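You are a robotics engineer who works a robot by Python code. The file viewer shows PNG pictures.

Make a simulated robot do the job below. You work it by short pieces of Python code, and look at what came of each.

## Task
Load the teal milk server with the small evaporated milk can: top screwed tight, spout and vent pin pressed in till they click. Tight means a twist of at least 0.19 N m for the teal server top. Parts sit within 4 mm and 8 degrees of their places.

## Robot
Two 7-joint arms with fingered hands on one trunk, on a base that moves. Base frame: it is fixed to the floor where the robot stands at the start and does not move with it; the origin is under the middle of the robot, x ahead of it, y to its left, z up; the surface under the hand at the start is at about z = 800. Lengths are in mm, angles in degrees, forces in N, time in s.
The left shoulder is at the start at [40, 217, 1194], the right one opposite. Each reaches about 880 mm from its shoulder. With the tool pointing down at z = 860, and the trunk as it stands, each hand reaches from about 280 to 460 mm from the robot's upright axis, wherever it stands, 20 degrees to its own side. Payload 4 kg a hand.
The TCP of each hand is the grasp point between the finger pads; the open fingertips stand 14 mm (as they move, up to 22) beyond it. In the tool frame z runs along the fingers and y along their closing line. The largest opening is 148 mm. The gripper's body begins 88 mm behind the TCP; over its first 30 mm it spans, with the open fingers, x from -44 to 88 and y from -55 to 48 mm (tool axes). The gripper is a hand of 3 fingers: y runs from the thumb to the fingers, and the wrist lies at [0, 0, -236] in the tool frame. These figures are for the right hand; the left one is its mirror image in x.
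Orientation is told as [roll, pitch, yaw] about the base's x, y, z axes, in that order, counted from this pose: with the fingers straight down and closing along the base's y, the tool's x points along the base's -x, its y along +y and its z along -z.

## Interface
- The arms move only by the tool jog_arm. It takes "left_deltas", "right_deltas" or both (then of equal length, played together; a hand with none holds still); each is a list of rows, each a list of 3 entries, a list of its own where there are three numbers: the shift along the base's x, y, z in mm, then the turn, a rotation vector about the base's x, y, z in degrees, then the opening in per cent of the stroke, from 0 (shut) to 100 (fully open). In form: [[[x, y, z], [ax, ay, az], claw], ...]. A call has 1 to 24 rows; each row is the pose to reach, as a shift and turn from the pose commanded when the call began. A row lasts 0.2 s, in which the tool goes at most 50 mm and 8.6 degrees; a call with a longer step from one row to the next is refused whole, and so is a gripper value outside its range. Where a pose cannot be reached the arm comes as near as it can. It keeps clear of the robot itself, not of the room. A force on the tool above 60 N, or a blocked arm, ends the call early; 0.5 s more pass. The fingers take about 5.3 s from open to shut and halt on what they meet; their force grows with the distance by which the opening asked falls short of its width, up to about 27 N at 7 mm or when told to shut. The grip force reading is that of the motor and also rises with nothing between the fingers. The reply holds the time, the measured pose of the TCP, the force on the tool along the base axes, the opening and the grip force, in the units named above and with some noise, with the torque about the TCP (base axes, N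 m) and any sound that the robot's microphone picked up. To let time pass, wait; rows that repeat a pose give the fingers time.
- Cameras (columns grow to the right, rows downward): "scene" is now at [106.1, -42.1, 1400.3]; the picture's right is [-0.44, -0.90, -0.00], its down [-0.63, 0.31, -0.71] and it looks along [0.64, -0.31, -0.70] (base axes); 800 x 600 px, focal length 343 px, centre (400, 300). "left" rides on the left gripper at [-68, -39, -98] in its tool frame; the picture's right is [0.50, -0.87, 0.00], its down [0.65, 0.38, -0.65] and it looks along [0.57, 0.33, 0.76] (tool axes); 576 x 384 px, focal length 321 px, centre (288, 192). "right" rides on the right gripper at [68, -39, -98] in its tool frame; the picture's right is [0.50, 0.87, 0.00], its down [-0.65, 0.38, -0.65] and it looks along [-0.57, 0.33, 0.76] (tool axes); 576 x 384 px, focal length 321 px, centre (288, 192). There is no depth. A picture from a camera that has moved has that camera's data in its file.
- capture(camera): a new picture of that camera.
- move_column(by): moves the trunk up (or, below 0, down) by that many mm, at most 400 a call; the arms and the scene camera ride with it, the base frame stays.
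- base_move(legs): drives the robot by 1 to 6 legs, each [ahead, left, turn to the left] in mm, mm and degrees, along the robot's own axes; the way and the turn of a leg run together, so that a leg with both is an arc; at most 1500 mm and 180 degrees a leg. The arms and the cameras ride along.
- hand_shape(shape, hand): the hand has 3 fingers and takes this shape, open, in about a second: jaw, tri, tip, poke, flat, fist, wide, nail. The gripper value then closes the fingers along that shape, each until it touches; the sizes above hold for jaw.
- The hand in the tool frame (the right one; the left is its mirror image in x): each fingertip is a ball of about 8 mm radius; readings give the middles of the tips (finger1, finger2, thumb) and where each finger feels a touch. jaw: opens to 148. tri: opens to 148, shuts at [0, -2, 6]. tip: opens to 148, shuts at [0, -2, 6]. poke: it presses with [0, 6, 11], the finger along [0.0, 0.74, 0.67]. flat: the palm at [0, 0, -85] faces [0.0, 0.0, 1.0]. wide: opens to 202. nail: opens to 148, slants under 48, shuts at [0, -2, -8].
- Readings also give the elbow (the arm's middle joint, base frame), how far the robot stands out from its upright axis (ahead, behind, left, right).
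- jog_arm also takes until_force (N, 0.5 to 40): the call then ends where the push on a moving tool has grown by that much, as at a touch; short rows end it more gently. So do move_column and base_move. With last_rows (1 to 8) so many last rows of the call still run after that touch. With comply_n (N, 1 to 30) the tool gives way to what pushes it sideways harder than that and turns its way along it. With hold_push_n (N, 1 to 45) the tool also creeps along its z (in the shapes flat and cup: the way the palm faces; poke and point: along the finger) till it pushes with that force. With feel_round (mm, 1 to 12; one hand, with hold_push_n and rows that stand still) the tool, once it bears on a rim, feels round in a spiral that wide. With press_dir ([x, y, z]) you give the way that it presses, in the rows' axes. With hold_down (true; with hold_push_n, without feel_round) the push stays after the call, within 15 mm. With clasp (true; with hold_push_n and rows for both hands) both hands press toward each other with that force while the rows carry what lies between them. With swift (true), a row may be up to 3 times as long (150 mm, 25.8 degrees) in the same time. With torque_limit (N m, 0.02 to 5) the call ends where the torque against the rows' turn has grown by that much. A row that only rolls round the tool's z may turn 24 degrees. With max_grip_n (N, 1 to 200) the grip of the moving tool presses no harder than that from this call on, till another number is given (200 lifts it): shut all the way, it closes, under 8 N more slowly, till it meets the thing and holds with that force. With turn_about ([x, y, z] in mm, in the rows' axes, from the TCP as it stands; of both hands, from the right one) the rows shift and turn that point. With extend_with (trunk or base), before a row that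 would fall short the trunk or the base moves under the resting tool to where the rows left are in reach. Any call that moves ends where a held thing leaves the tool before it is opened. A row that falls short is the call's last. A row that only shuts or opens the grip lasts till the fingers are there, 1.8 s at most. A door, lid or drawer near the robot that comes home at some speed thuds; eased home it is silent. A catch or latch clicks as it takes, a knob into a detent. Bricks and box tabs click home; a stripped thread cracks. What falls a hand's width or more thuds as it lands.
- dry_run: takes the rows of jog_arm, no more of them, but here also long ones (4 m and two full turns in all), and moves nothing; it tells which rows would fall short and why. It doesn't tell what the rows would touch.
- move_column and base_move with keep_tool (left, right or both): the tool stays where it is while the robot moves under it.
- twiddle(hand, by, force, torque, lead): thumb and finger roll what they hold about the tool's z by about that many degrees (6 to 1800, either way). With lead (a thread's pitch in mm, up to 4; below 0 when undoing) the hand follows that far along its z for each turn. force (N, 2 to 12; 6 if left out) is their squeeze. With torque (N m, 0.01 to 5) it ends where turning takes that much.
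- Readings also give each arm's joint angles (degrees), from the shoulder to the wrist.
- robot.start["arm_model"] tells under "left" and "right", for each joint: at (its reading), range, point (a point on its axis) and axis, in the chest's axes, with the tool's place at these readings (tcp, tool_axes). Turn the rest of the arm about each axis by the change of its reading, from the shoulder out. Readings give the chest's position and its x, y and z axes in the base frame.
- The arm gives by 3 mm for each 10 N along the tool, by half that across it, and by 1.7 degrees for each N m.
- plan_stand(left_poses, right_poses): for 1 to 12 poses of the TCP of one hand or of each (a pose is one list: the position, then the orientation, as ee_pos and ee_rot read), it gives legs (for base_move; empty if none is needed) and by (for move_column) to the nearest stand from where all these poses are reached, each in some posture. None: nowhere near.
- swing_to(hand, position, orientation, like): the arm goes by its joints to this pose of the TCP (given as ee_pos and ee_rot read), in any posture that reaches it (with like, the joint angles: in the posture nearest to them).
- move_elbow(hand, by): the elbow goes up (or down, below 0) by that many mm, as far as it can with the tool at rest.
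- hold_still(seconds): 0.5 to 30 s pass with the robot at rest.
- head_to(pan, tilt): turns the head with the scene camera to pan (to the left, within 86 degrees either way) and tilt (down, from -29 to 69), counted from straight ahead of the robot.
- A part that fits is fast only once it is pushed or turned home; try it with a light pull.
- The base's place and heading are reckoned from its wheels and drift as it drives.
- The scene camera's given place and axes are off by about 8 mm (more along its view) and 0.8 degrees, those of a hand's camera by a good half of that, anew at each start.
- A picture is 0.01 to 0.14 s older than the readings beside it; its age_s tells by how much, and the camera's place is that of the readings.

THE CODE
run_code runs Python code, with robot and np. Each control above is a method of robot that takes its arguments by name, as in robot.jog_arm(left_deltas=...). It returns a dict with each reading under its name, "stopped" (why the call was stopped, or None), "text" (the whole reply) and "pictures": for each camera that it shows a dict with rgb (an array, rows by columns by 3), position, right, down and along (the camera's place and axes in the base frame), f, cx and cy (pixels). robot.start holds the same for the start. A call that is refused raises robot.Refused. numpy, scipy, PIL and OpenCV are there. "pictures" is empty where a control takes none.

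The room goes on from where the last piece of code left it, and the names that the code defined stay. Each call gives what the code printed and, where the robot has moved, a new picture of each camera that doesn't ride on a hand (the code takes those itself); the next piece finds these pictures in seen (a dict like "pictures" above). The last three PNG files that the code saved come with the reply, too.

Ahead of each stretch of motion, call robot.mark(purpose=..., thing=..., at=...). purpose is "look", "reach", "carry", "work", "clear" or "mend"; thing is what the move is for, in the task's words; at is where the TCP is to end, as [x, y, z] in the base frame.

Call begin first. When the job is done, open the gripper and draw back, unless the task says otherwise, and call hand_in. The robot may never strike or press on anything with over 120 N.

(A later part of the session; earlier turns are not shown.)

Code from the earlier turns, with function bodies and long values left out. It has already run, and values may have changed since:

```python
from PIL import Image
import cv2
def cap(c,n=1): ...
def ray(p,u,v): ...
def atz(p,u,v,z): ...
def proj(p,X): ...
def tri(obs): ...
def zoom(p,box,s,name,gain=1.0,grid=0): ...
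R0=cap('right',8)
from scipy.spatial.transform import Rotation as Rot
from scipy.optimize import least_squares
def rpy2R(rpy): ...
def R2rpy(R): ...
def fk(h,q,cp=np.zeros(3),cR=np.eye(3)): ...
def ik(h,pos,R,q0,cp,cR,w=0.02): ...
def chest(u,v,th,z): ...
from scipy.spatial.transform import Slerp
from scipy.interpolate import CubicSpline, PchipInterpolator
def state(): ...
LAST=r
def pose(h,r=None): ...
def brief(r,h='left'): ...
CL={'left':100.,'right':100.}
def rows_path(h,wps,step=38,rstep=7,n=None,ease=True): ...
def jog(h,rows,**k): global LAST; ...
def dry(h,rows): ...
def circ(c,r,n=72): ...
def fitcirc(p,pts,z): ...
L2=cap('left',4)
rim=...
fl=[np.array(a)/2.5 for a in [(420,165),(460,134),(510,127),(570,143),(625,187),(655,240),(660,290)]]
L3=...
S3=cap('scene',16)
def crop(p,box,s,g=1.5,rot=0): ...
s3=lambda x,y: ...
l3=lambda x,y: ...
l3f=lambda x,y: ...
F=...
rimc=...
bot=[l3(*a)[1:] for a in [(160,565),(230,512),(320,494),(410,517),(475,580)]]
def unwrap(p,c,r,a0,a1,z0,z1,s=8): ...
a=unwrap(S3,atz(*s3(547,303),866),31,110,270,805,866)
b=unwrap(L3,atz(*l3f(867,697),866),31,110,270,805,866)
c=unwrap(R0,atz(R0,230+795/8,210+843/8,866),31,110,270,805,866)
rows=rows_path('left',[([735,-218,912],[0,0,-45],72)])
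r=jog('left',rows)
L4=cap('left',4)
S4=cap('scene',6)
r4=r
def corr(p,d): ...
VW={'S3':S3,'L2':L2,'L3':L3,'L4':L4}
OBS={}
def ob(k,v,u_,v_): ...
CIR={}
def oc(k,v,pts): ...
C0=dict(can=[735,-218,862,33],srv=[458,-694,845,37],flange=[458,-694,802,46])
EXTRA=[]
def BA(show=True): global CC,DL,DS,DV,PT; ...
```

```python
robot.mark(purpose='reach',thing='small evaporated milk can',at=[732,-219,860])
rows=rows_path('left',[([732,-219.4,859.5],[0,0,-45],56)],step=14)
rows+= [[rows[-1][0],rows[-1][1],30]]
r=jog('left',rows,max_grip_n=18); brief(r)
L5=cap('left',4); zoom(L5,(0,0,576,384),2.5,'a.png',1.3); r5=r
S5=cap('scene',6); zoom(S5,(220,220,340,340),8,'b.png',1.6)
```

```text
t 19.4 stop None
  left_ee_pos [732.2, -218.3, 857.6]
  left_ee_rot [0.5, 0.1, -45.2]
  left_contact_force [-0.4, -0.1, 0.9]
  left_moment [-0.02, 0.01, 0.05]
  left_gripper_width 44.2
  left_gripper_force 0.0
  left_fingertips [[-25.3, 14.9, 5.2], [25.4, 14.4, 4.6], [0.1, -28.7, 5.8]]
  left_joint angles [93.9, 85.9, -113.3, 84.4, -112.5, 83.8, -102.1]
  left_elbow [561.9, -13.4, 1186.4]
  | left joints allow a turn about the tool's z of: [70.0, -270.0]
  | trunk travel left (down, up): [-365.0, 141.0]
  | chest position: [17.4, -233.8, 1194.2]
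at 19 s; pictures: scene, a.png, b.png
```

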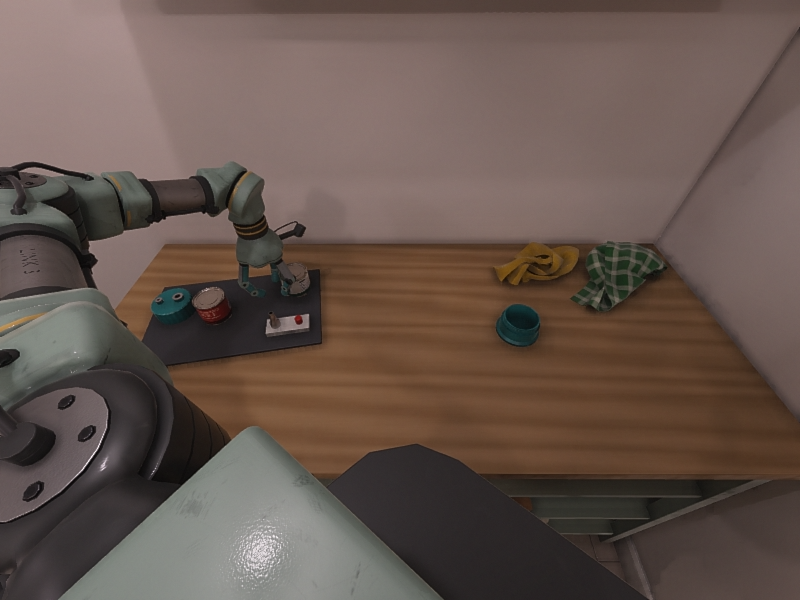

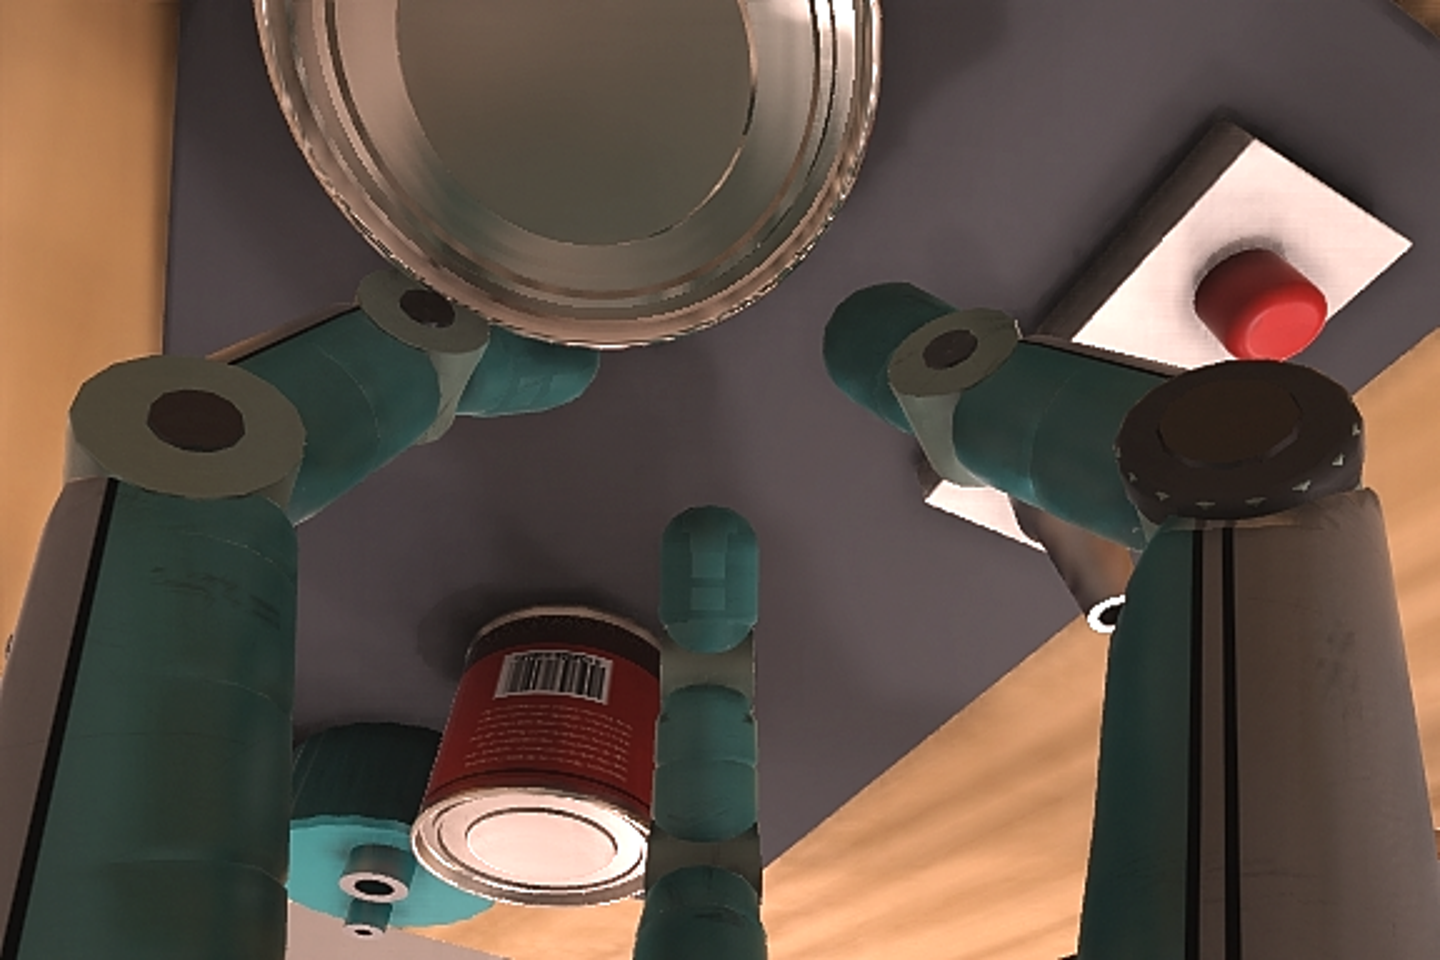

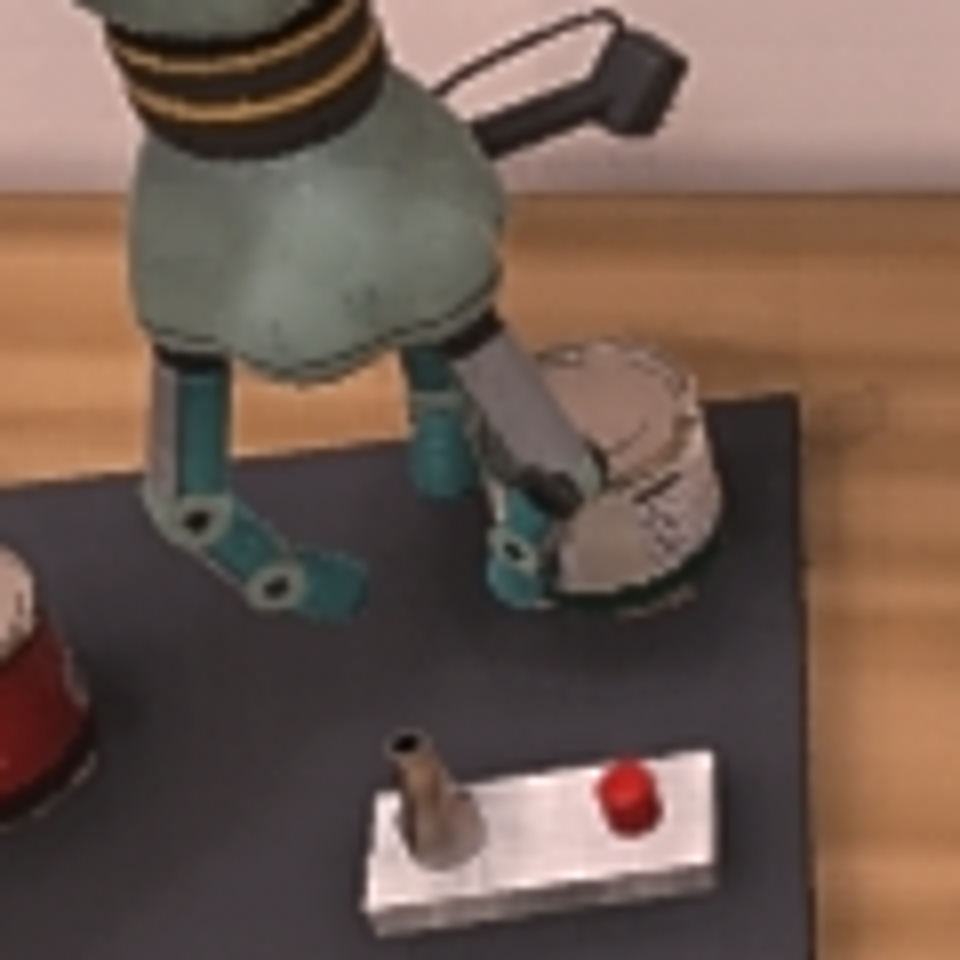

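```python
print(r5['text'])
pts=np.array([(254,5),(280,120),(340,220),(420,290),(520,337),(620,349),(730,320),(820,235),(870,130),(884,20)])/2.5
for z in [858,862,866]: print(z,fitcirc(corr(L5,DL),pts,z))
print(atz(corr(S5,DS),220+612/8,220+412/8,862))
for k,(x,y) in dict(hFR=(1412,242),hBR=(1256,139),hBL=(925,500),big=(373.5,886),small=(364,932),pin=(1280,324)).items(): print(k,proj(corr(L5,DL),PT[k])*2.5-(x,y))
L5b=cap('left',2); print(np.abs(L5b['rgb'].astype(float)-L5['rgb']).mean())
```

```text
time: 19.4
left_ee_pos: [732.2, -218.3, 857.6]
left_ee_rot: [0.5, 0.1, -45.2]
left_contact_force: [-0.4, -0.1, 0.9]
left_moment: [-0.02, 0.01, 0.05]
left_gripper_width: 44.2
left_gripper_force: 0.0
left_shape: jaw
left_fingertips: [[-25.3, 14.9, 5.2], [25.4, 14.4, 4.6], [0.1, -28.7, 5.8]]
left_joint angles: [93.9, 85.9, -113.3, 84.4, -112.5, 83.8, -102.1]
left_elbow: [561.9, -13.4, 1186.4]
right_ee_pos: [-136.7, -734.5, 1068.6]
right_ee_rot: [0.1, 0.1, -59.0]
right_contact_force: [-0.1, 0.1, -0.1]
right_moment: [0.03, 0.0, 0.01]
right_gripper_width: 148.0
right_gripper_force: 0.1
right_shape: jaw
right_fingertips: [[70.7, 41.1, 6.2], [-70.7, 40.5, 6.2], [0.0, -81.9, 4.9]]
right_joint angles: [-12.3, 127.9, 6.0, 122.0, -82.2, 76.2, 100.1]
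right_elbow: [-355.3, -591.5, 1409.1]
left joints allow a turn about the tool's z of: [70.0, -270.0]
trunk travel left (down, up): [-365.0, 141.0]
robot x, y, heading: [14.3, -230.5, -59.0]
stands out: [462.0, 276.0, 678.0, 583.0]
chest position: [17.4, -233.8, 1194.2]
chest axes: [[0.5154, -0.857, -0.0027], [0.857, 0.5154, -0.0008], [0.0021, -0.0019, 1.0]]
head pan, tilt: [38.1, 46.0]
858 (array([ 760.35, -265.85,   35.08]), array([-0.53,  0.19,  0.46,  0.04, -0.16, -0.11,  0.17, -0.38, -0.07,
        0.37]))
862 (array([ 759.89, -267.03,   33.67]), array([-0.51,  0.18,  0.44,  0.04, -0.15, -0.1 ,  0.17, -0.36, -0.07,
        0.36]))
866 (array([ 759.43, -268.21,   32.25]), array([-0.49,  0.17,  0.42,  0.04, -0.15, -0.1 ,  0.16, -0.35, -0.06,
        0.34]))
[ 754.08 -274.22  862.  ]
hFR [-0.09  4.15]
hBR [-3.61  1.45]
hBL [ 2.34 -0.34]
big [ 7.42 -4.32]
small [ 6.1  -4.17]
pin [-1.14  1.4 ]
2.5810230396412037
at 19 s; pictures: none, as the robot has not moved
```

```python
robot.mark(purpose='mend',thing='small evaporated milk can',at=[760,-267,860])
rows=rows_path('left',[([733,-214,868],[0,0,-45],36),([735,-218,892],[0,0,-45],48),([759.7,-267.5,892],[0,0,-45],60)],step=11)
r=jog('left',rows); brief(r)
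L6=cap('left',4); zoom(L6,(0,0,576,384),2.5,'a.png',1.3); r6=r
```

```text
t 21.9 stop None
  left_ee_pos [759.2, -268.6, 892.6]
  left_ee_rot [0.0, 0.0, -44.7]
  left_contact_force [0.2, 0.5, -1.6]
  left_moment [0.02, -0.04, -0.02]
  left_gripper_width 88.2
  left_gripper_force 0.1
  left_fingertips [[-45.2, 26.7, 6.3], [44.9, 26.2, 6.0], [-0.3, -51.8, 5.5]]
  left_joint angles [100.4, 77.7, -116.3, 74.8, -109.7, 89.1, -106.1]
  left_elbow [578.3, -61.4, 1198.4]
  | left joints allow a turn about the tool's z of: [60.0, -280.0]
  | trunk travel left (down, up): [-365.0, 141.0]
  | chest position: [18.5, -234.4, 1194.1]
at 22 s; pictures: scene, a.png
```

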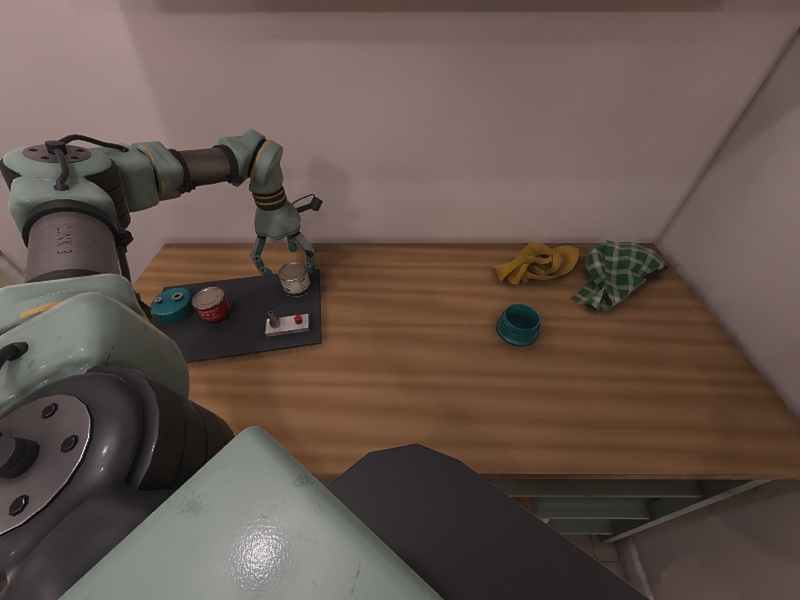

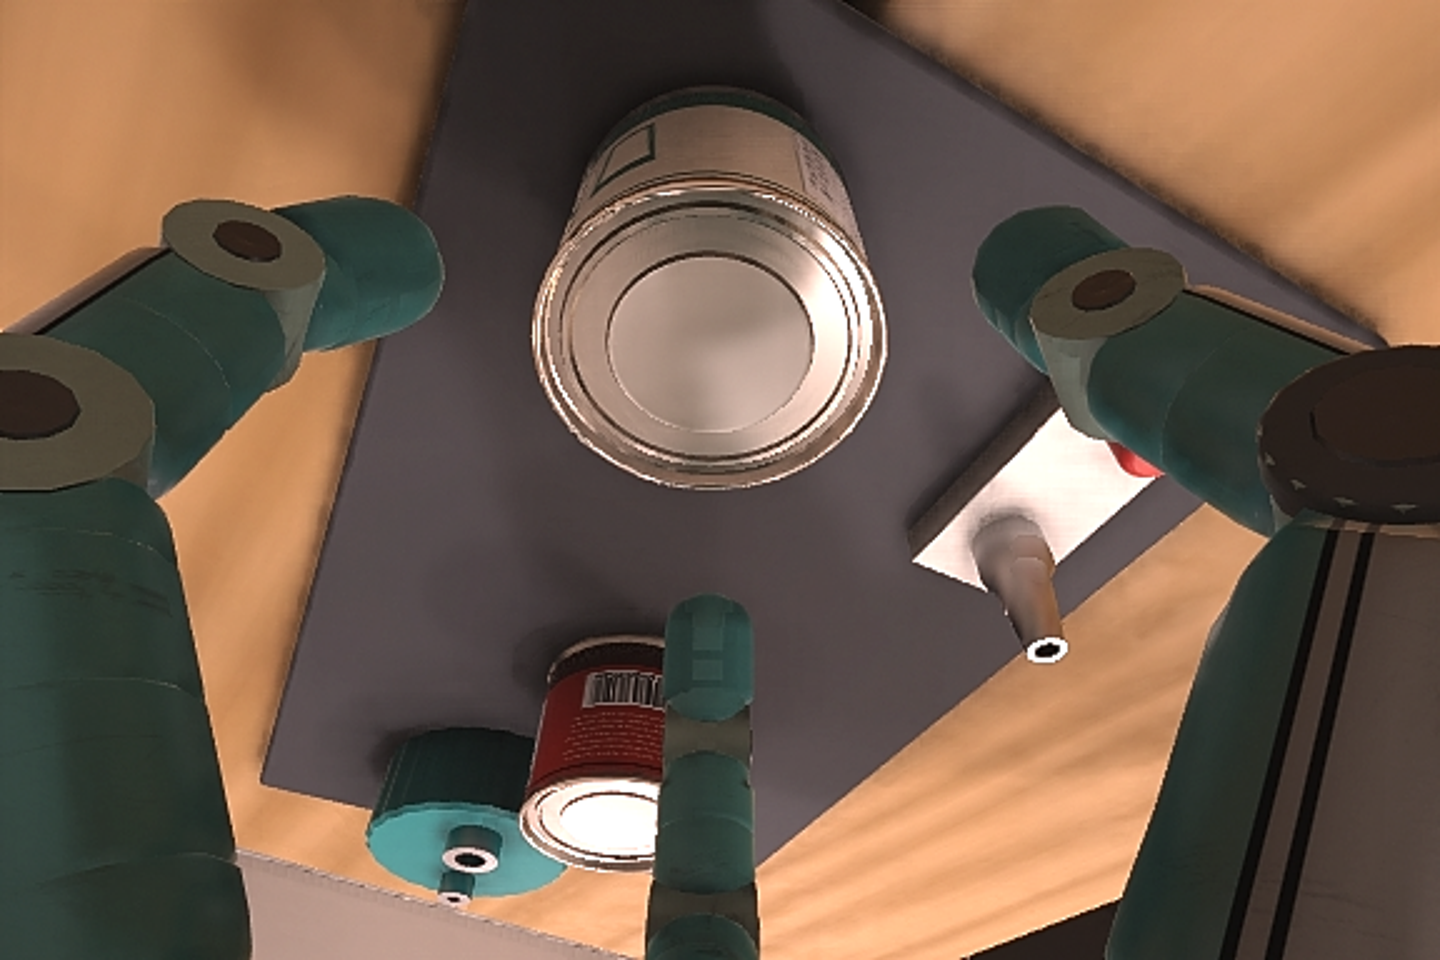

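```python
VW['L5']=L5;VW['L6']=L6
for k,(x,y) in dict(hFR=(1412,242),hBR=(1256,139),hBL=(925,500),big=(373.5,886),small=(364,932),pin=(1280,324)).items(): ob(k,'L5',x/2.5,y/2.5)
for k,(x,y) in dict(hBL=(913,560),big=(470,859),small=(454,898.5),spout=(1046.5,649.5),matBL=(260,784)).items(): ob(k,'L6',x/2.5,y/2.5)
oc('can2','L5',pts);oc('can2','L6',np.array([(531,335),(560,250),(630,197),(710,180),(790,197),(858,252),(889,335),(868,410),(800,468),(710,491),(620,468),(552,408)])/2.5);C0['can2']=[760,-267,862,33]
EXTRA.append(lambda dl,cam,pt,cc:(cc['can'][2:]-cc['can2'][2:])/.3)
BA()
```

```text
rms 0.5835660316798074 DL [ 1.7   2.45  1.52  0.43  0.1  -0.47] [0.73 2.76 3.08 0.22 0.2  0.27] DS [-1.22  2.2   0.92 -0.39  0.27  0.64]
spout [ 649.66 -201.67  859.86] [0.7  0.91 4.1 ]
pin [ 639.71 -251.25  833.9 ] [0.87 0.9  4.12]
hFR [ 615.96 -266.27  819.62] [1.02 0.91 4.16]
hBR [ 655.03 -274.27  820.15] [0.9  0.95 4.16]
hBL [ 672.96 -186.39  819.76] [0.7  0.98 4.23]
hFL [ 633.74 -178.85  820.25] [0.87 1.35 4.31]
big [786.73 -12.93 850.08] [1.19 1.99 4.4 ]
small [790.36  25.63 850.44] [1.36 2.19 4.46]
matBR [ 811.71 -330.27  806.02] [2.72 1.67 5.46]
matFR [ 577.23 -283.39  805.82] [1.81 1.05 4.42]
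matBL [886.79  41.44 805.45] [2.44 3.85 5.19]
can [ 732.16 -218.97  864.29   32.75] [0.54 1.01 4.14 0.25]
srv [ 460.05 -692.49  841.88   37.31] [2.41 1.01 4.54 0.47]
flange [ 460.12 -692.86  798.24   46.4 ] [2.39 1.1  4.73 0.76]
can2 [ 758.72 -265.87  864.32   32.68] [0.59 1.13 4.14 0.28]
at 22 s; pictures: none, as the robot has not moved
```

```python
r=jog('left',rows_path('left',[([758.8,-266.2,860],[0,0,-45],57)],step=11)); brief(r)
L7=cap('left',2); zoom(L7,(0,0,576,384),2.5,'a.png',1.3); r7=r
```

```text
t 23.1 stop None
  left_ee_pos [759.3, -267.1, 860.9]
  left_ee_rot [0.0, 0.0, -44.7]
  left_contact_force [-1.1, 0.4, 1.4]
  left_moment [0.01, -0.01, 0.01]
  left_gripper_width 83.8
  left_gripper_force 0.0
  left_fingertips [[-42.9, 25.2, 5.8], [42.6, 24.3, 6.0], [0.0, -50.3, 6.1]]
  left_joint angles [94.9, 76.8, -116.0, 73.5, -106.4, 82.6, -104.3]
  left_elbow [581.1, -67.5, 1192.3]
  | left joints allow a turn about the tool's z of: [60.0, -280.0]
  | trunk travel left (down, up): [-365.0, 141.0]
  | chest position: [18.5, -234.3, 1194.1]
at 23 s; pictures: scene, a.png
```

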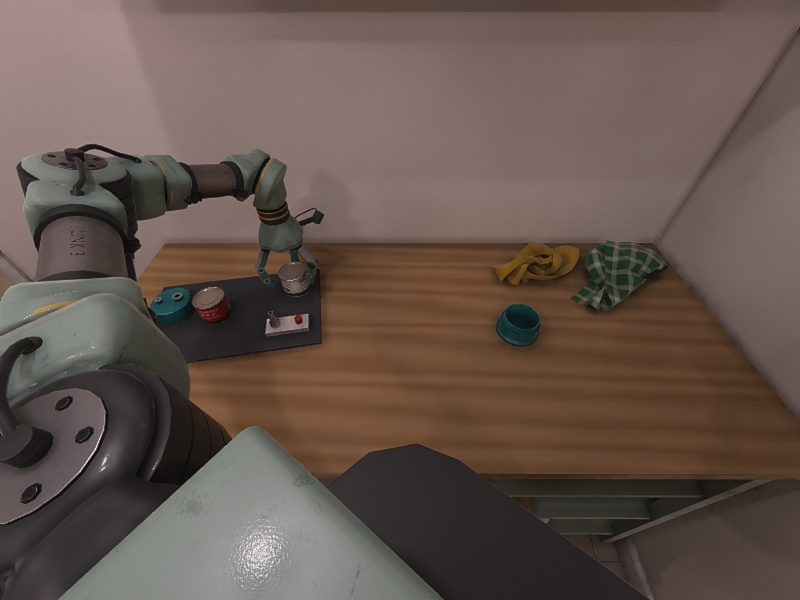

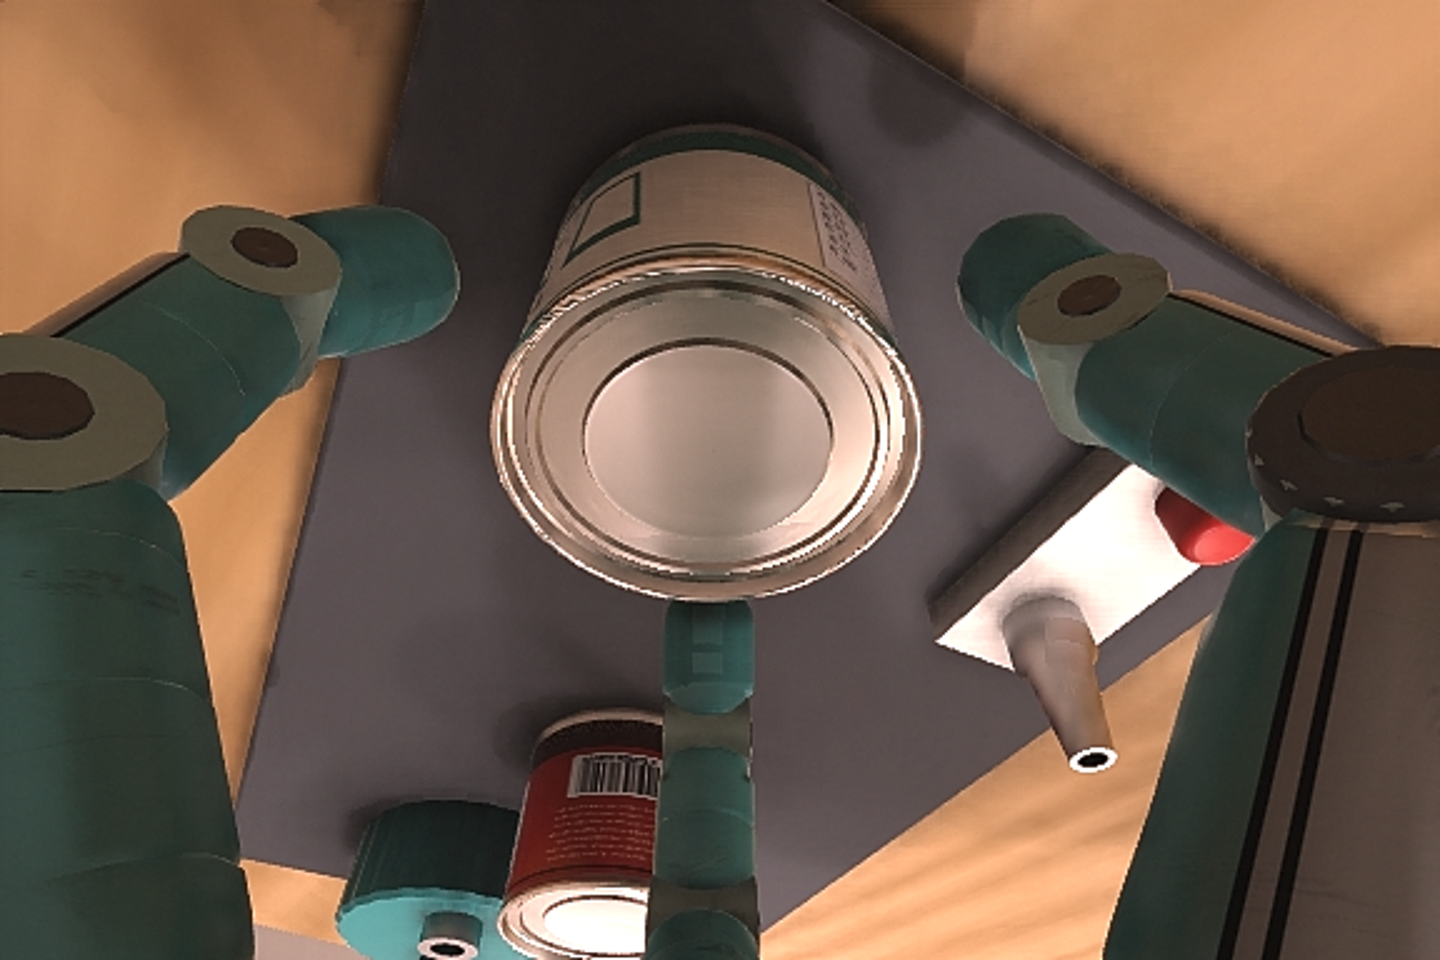

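```python
r=jog('left',[[[0,0,0],[0,0,0],36]],max_grip_n=10); brief(r)
L8=cap('left',4); zoom(L8,(0,0,576,384),2.5,'a.png',1.3); r8=r
S8=cap('scene',6); zoom(S8,(235,220,355,340),8,'b.png',1.6)
```

```text
t 24.1 stop None
  left_ee_pos [759.5, -264.5, 859.8]
  left_ee_rot [-0.1, -0.2, -45.1]
  left_contact_force [-0.1, 0.7, 0.0]
  left_moment [-0.02, 0.03, 0.0]
  left_gripper_width 60.3
  left_gripper_force 10.5
  left_fingertips [[-33.2, 18.6, 5.9], [32.0, 19.4, 5.8], [0.3, -36.8, 5.1]]
  left_joint angles [94.8, 76.8, -116.0, 73.3, -106.3, 82.7, -105.1]
  left_elbow [581.1, -67.5, 1192.3]
  | left_mean force: [-0.27, -0.08, -0.01]
  | left_touch: [[-28.0, 15.8, 5.3], [28.0, 15.7, 4.8], [0.2, -31.8, 4.8]]
  | right_mean force: [-0.04, 0.11, -0.02]
  | left joints allow a turn about the tool's z of: [60.0, -280.0]
  | trunk travel left (down, up): [-365.0, 141.0]
  | chest position: [18.6, -234.3, 1194.1]
at 24 s; pictures: scene, a.png, b.png
```

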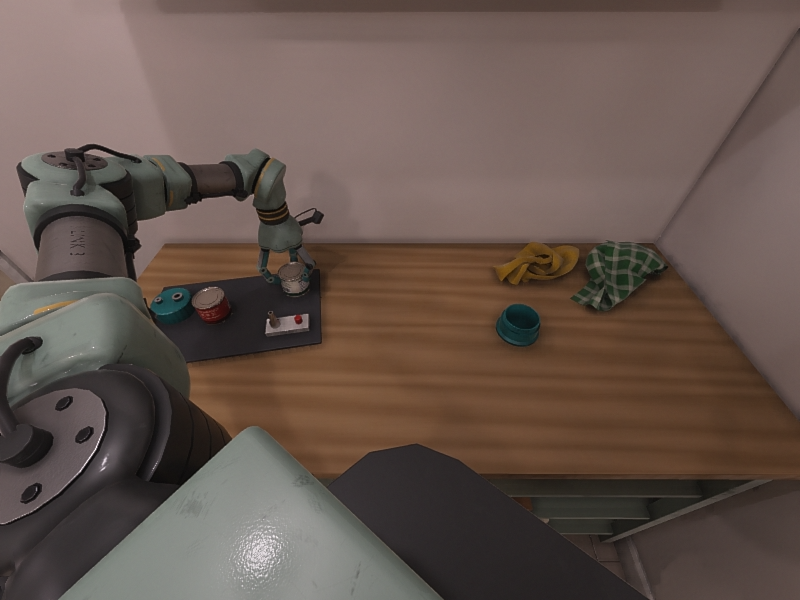

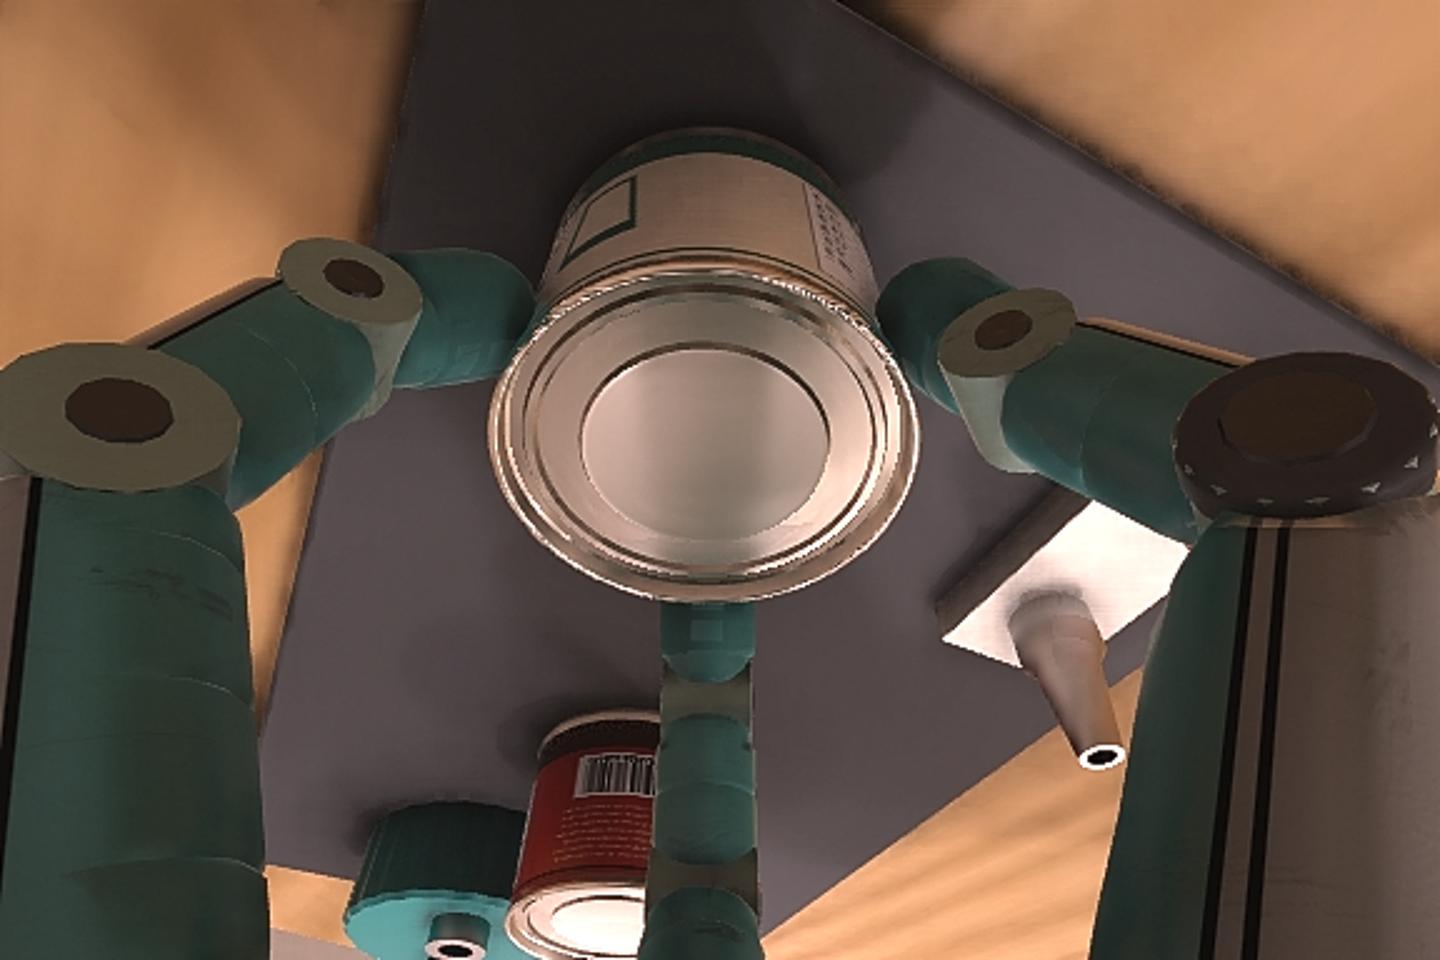

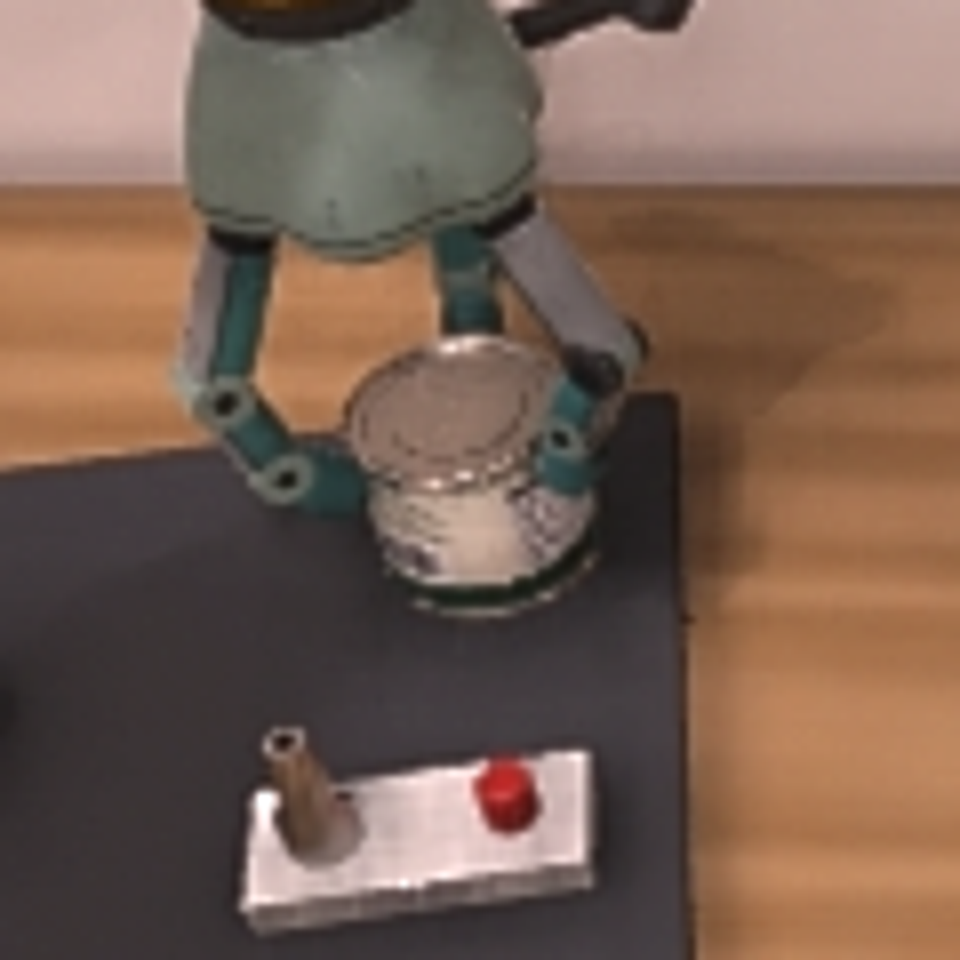

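```python
CMD={'left':[np.array([759.3,-265.9,860.4]),rpy2R([0,-0.1,-44.9])],'right':list(pose('right'))}
def rows_path(h,wps,step=38,rstep=7,n=None,ease=True):
    p0,R0_=CMD[h]
    Ps=[p0]+[np.array(w[0],float) for w in wps]
    Rs=Rot.from_matrix(np.array([R0_]+[rpy2R(w[1]) if np.ndim(w[1])==1 else w[1] for w in wps]))
    Cs=[CL[h]]+[w[2] for w in wps]
    d=[max(np.linalg.norm(Ps[i+1]-Ps[i])/step,np.degrees((Rs[i+1]*Rs[i].inv()).magnitude())/rstep,1e-3) for i in range(len(wps))]
    d=[max(d[i],wps[i][3]) if len(wps[i])>3 else d[i] for i in range(len(wps))]
    s=np.r_[0,np.cumsum(d)]
    n=n or max(1,int(np.ceil(s[-1]+(1 if ease else 0))))
    w=np.ones(n)
    if ease and n>=3: w[0]=w[-1]=0.5
    t=np.clip(np.cumsum(w)/w.sum()*s[-1],0,s[-1])
    PP=PchipInterpolator(s,np.array(Ps))(t);RR=Slerp(s,Rs)(t);CC_=np.interp(t,s,Cs)
    return [[(PP[i]-p0).round(2).tolist(),np.degrees((RR[i]*Rs[0].inv()).as_rotvec()).round(2).tolist(),float(round(CC_[i],2))] for i in range(n)]
def jog(h,rows,free=True,**k):
    global LAST
    LAST=robot.jog_arm(**{h+'_deltas':rows},**k); CL[h]=rows[-1][2]
    p=CMD[h][0]+rows[-1][0];R=Rot.from_rotvec(np.radians(rows[-1][1])).as_matrix()@CMD[h][1]
    pm,Rm=pose(h)
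    if LAST['stopped'] or 'hold_push_n' in k or 'comply_n' in k or np.linalg.norm(pm-p)>5: CMD[h]=[pm,Rm]
    else:
        a=0.35 if free else 0
        CMD[h]=[p+a*(pm-p),Rot.from_rotvec(a*Rot.from_matrix(Rm@R.T).as_rotvec()).as_matrix()@R]
    return LAST
robot.mark(purpose='carry',thing='small evaporated milk can',at=[460,-693,860])
rows=rows_path('left',[([757,-269,895],[0,0,-45],36,2),([700,-350,940],[0,0,-45],36),([500,-636,940],[0,0,-45],36),([459.5,-693,920],[0,0,-45],36,3)],step=40)
d=dry('left',rows);print(len(rows))
r=jog('left',rows,max_grip_n=15); brief(r)
L9=cap('left',4); zoom(L9,(0,0,576,384),2.5,'a.png',1.5); r9=r
S9=cap('scene',6); zoom(S9,(460,250,580,370),8,'b.png',1.6)
```

```text
dry: every row is in reach
left fingertips at the last pose, as now bent (base frame): [[496.0, -703.0, 914.0], [450.0, -657.0, 915.0], [433.0, -719.0, 915.0]]
18
t 29.0 stop None
  left_ee_pos [459.7, -693.5, 919.8]
  left_ee_rot [-0.3, 0.0, -45.2]
  left_contact_force [-1.0, -0.8, -2.5]
  left_moment [0.03, -0.01, -0.04]
  left_gripper_width 59.9
  left_gripper_force 15.5
  left_fingertips [[-32.7, 19.8, 5.4], [32.0, 19.4, 5.8], [0.3, -36.8, 5.1]]
  left_joint angles [93.2, 18.4, -104.9, 61.5, -109.0, 94.4, -62.8]
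  left_elbow [479.3, -413.3, 1207.9]
  | left_touch: [[-27.7, 17.4, 5.4], [28.0, 15.9, 5.4], [-0.5, -30.4, 5.7]]
  | left joints allow a turn about the tool's z of: [110.0, -250.0]
  | trunk travel left (down, up): [-365.0, 141.0]
  | chest position: [17.6, -236.7, 1192.9]
at 29 s; pictures: scene, a.png, b.png
```

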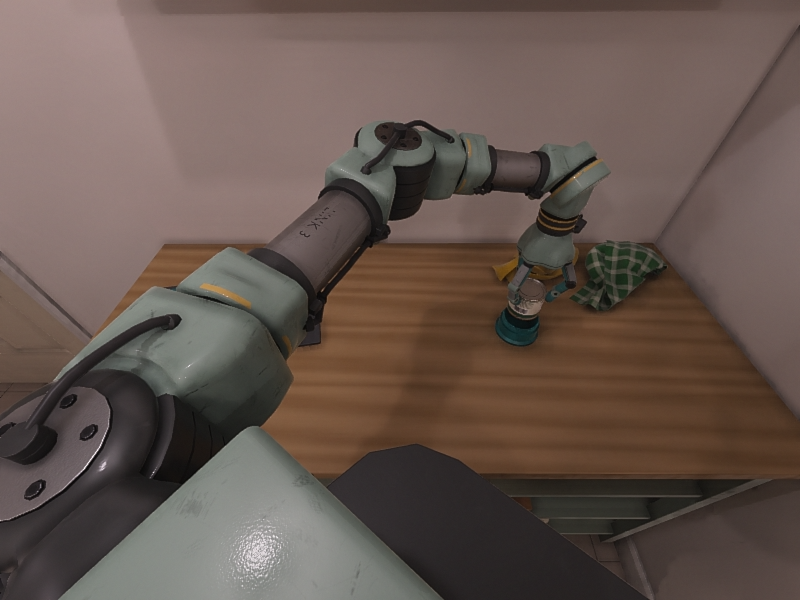

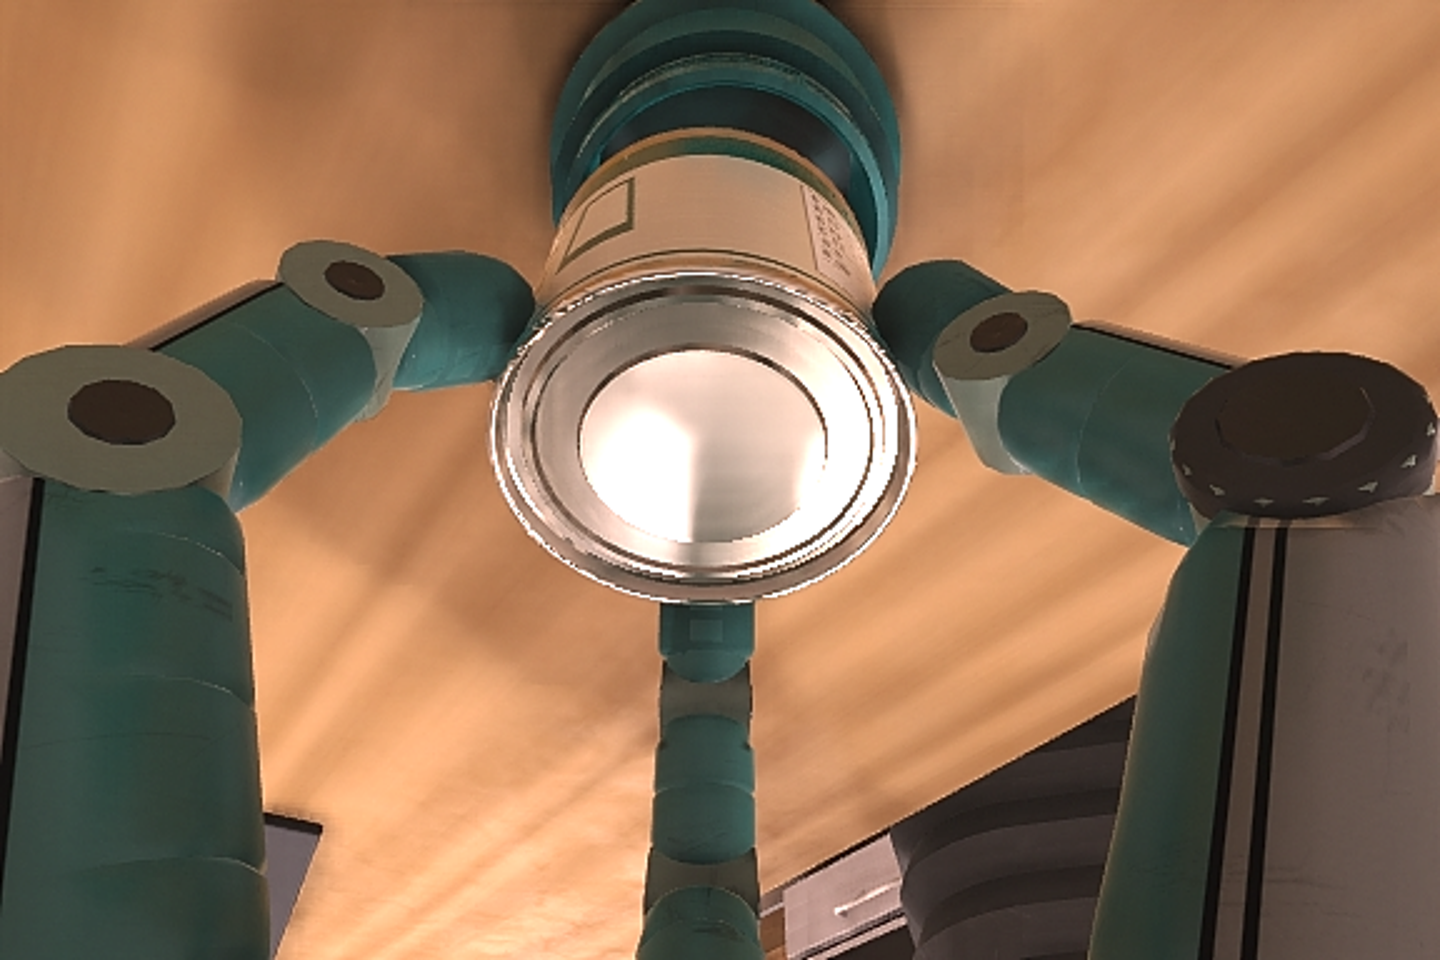

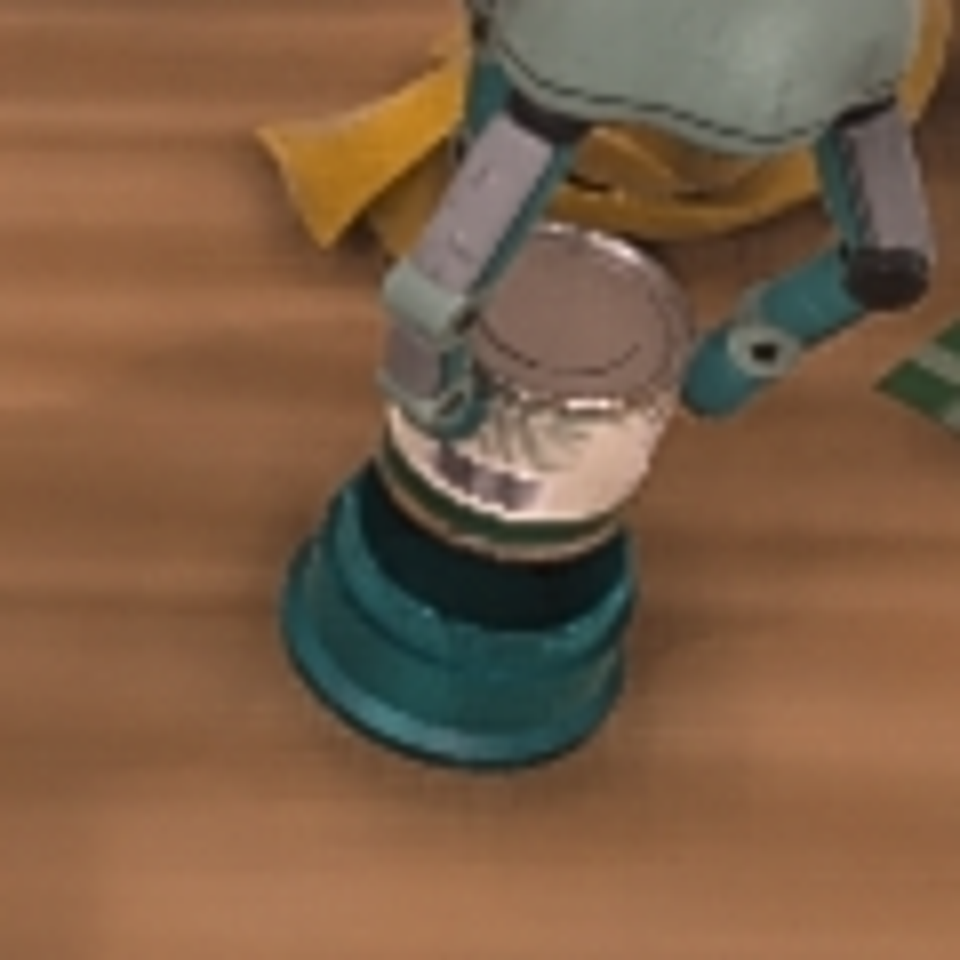

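```python
zoom(L9,(205,0,375,125),8,'a.png',2.4)
zoom(L2,(145,45,275,175),8,'b.png',1.8)
```

```text
at 29 s; pictures: a.png, b.png
```

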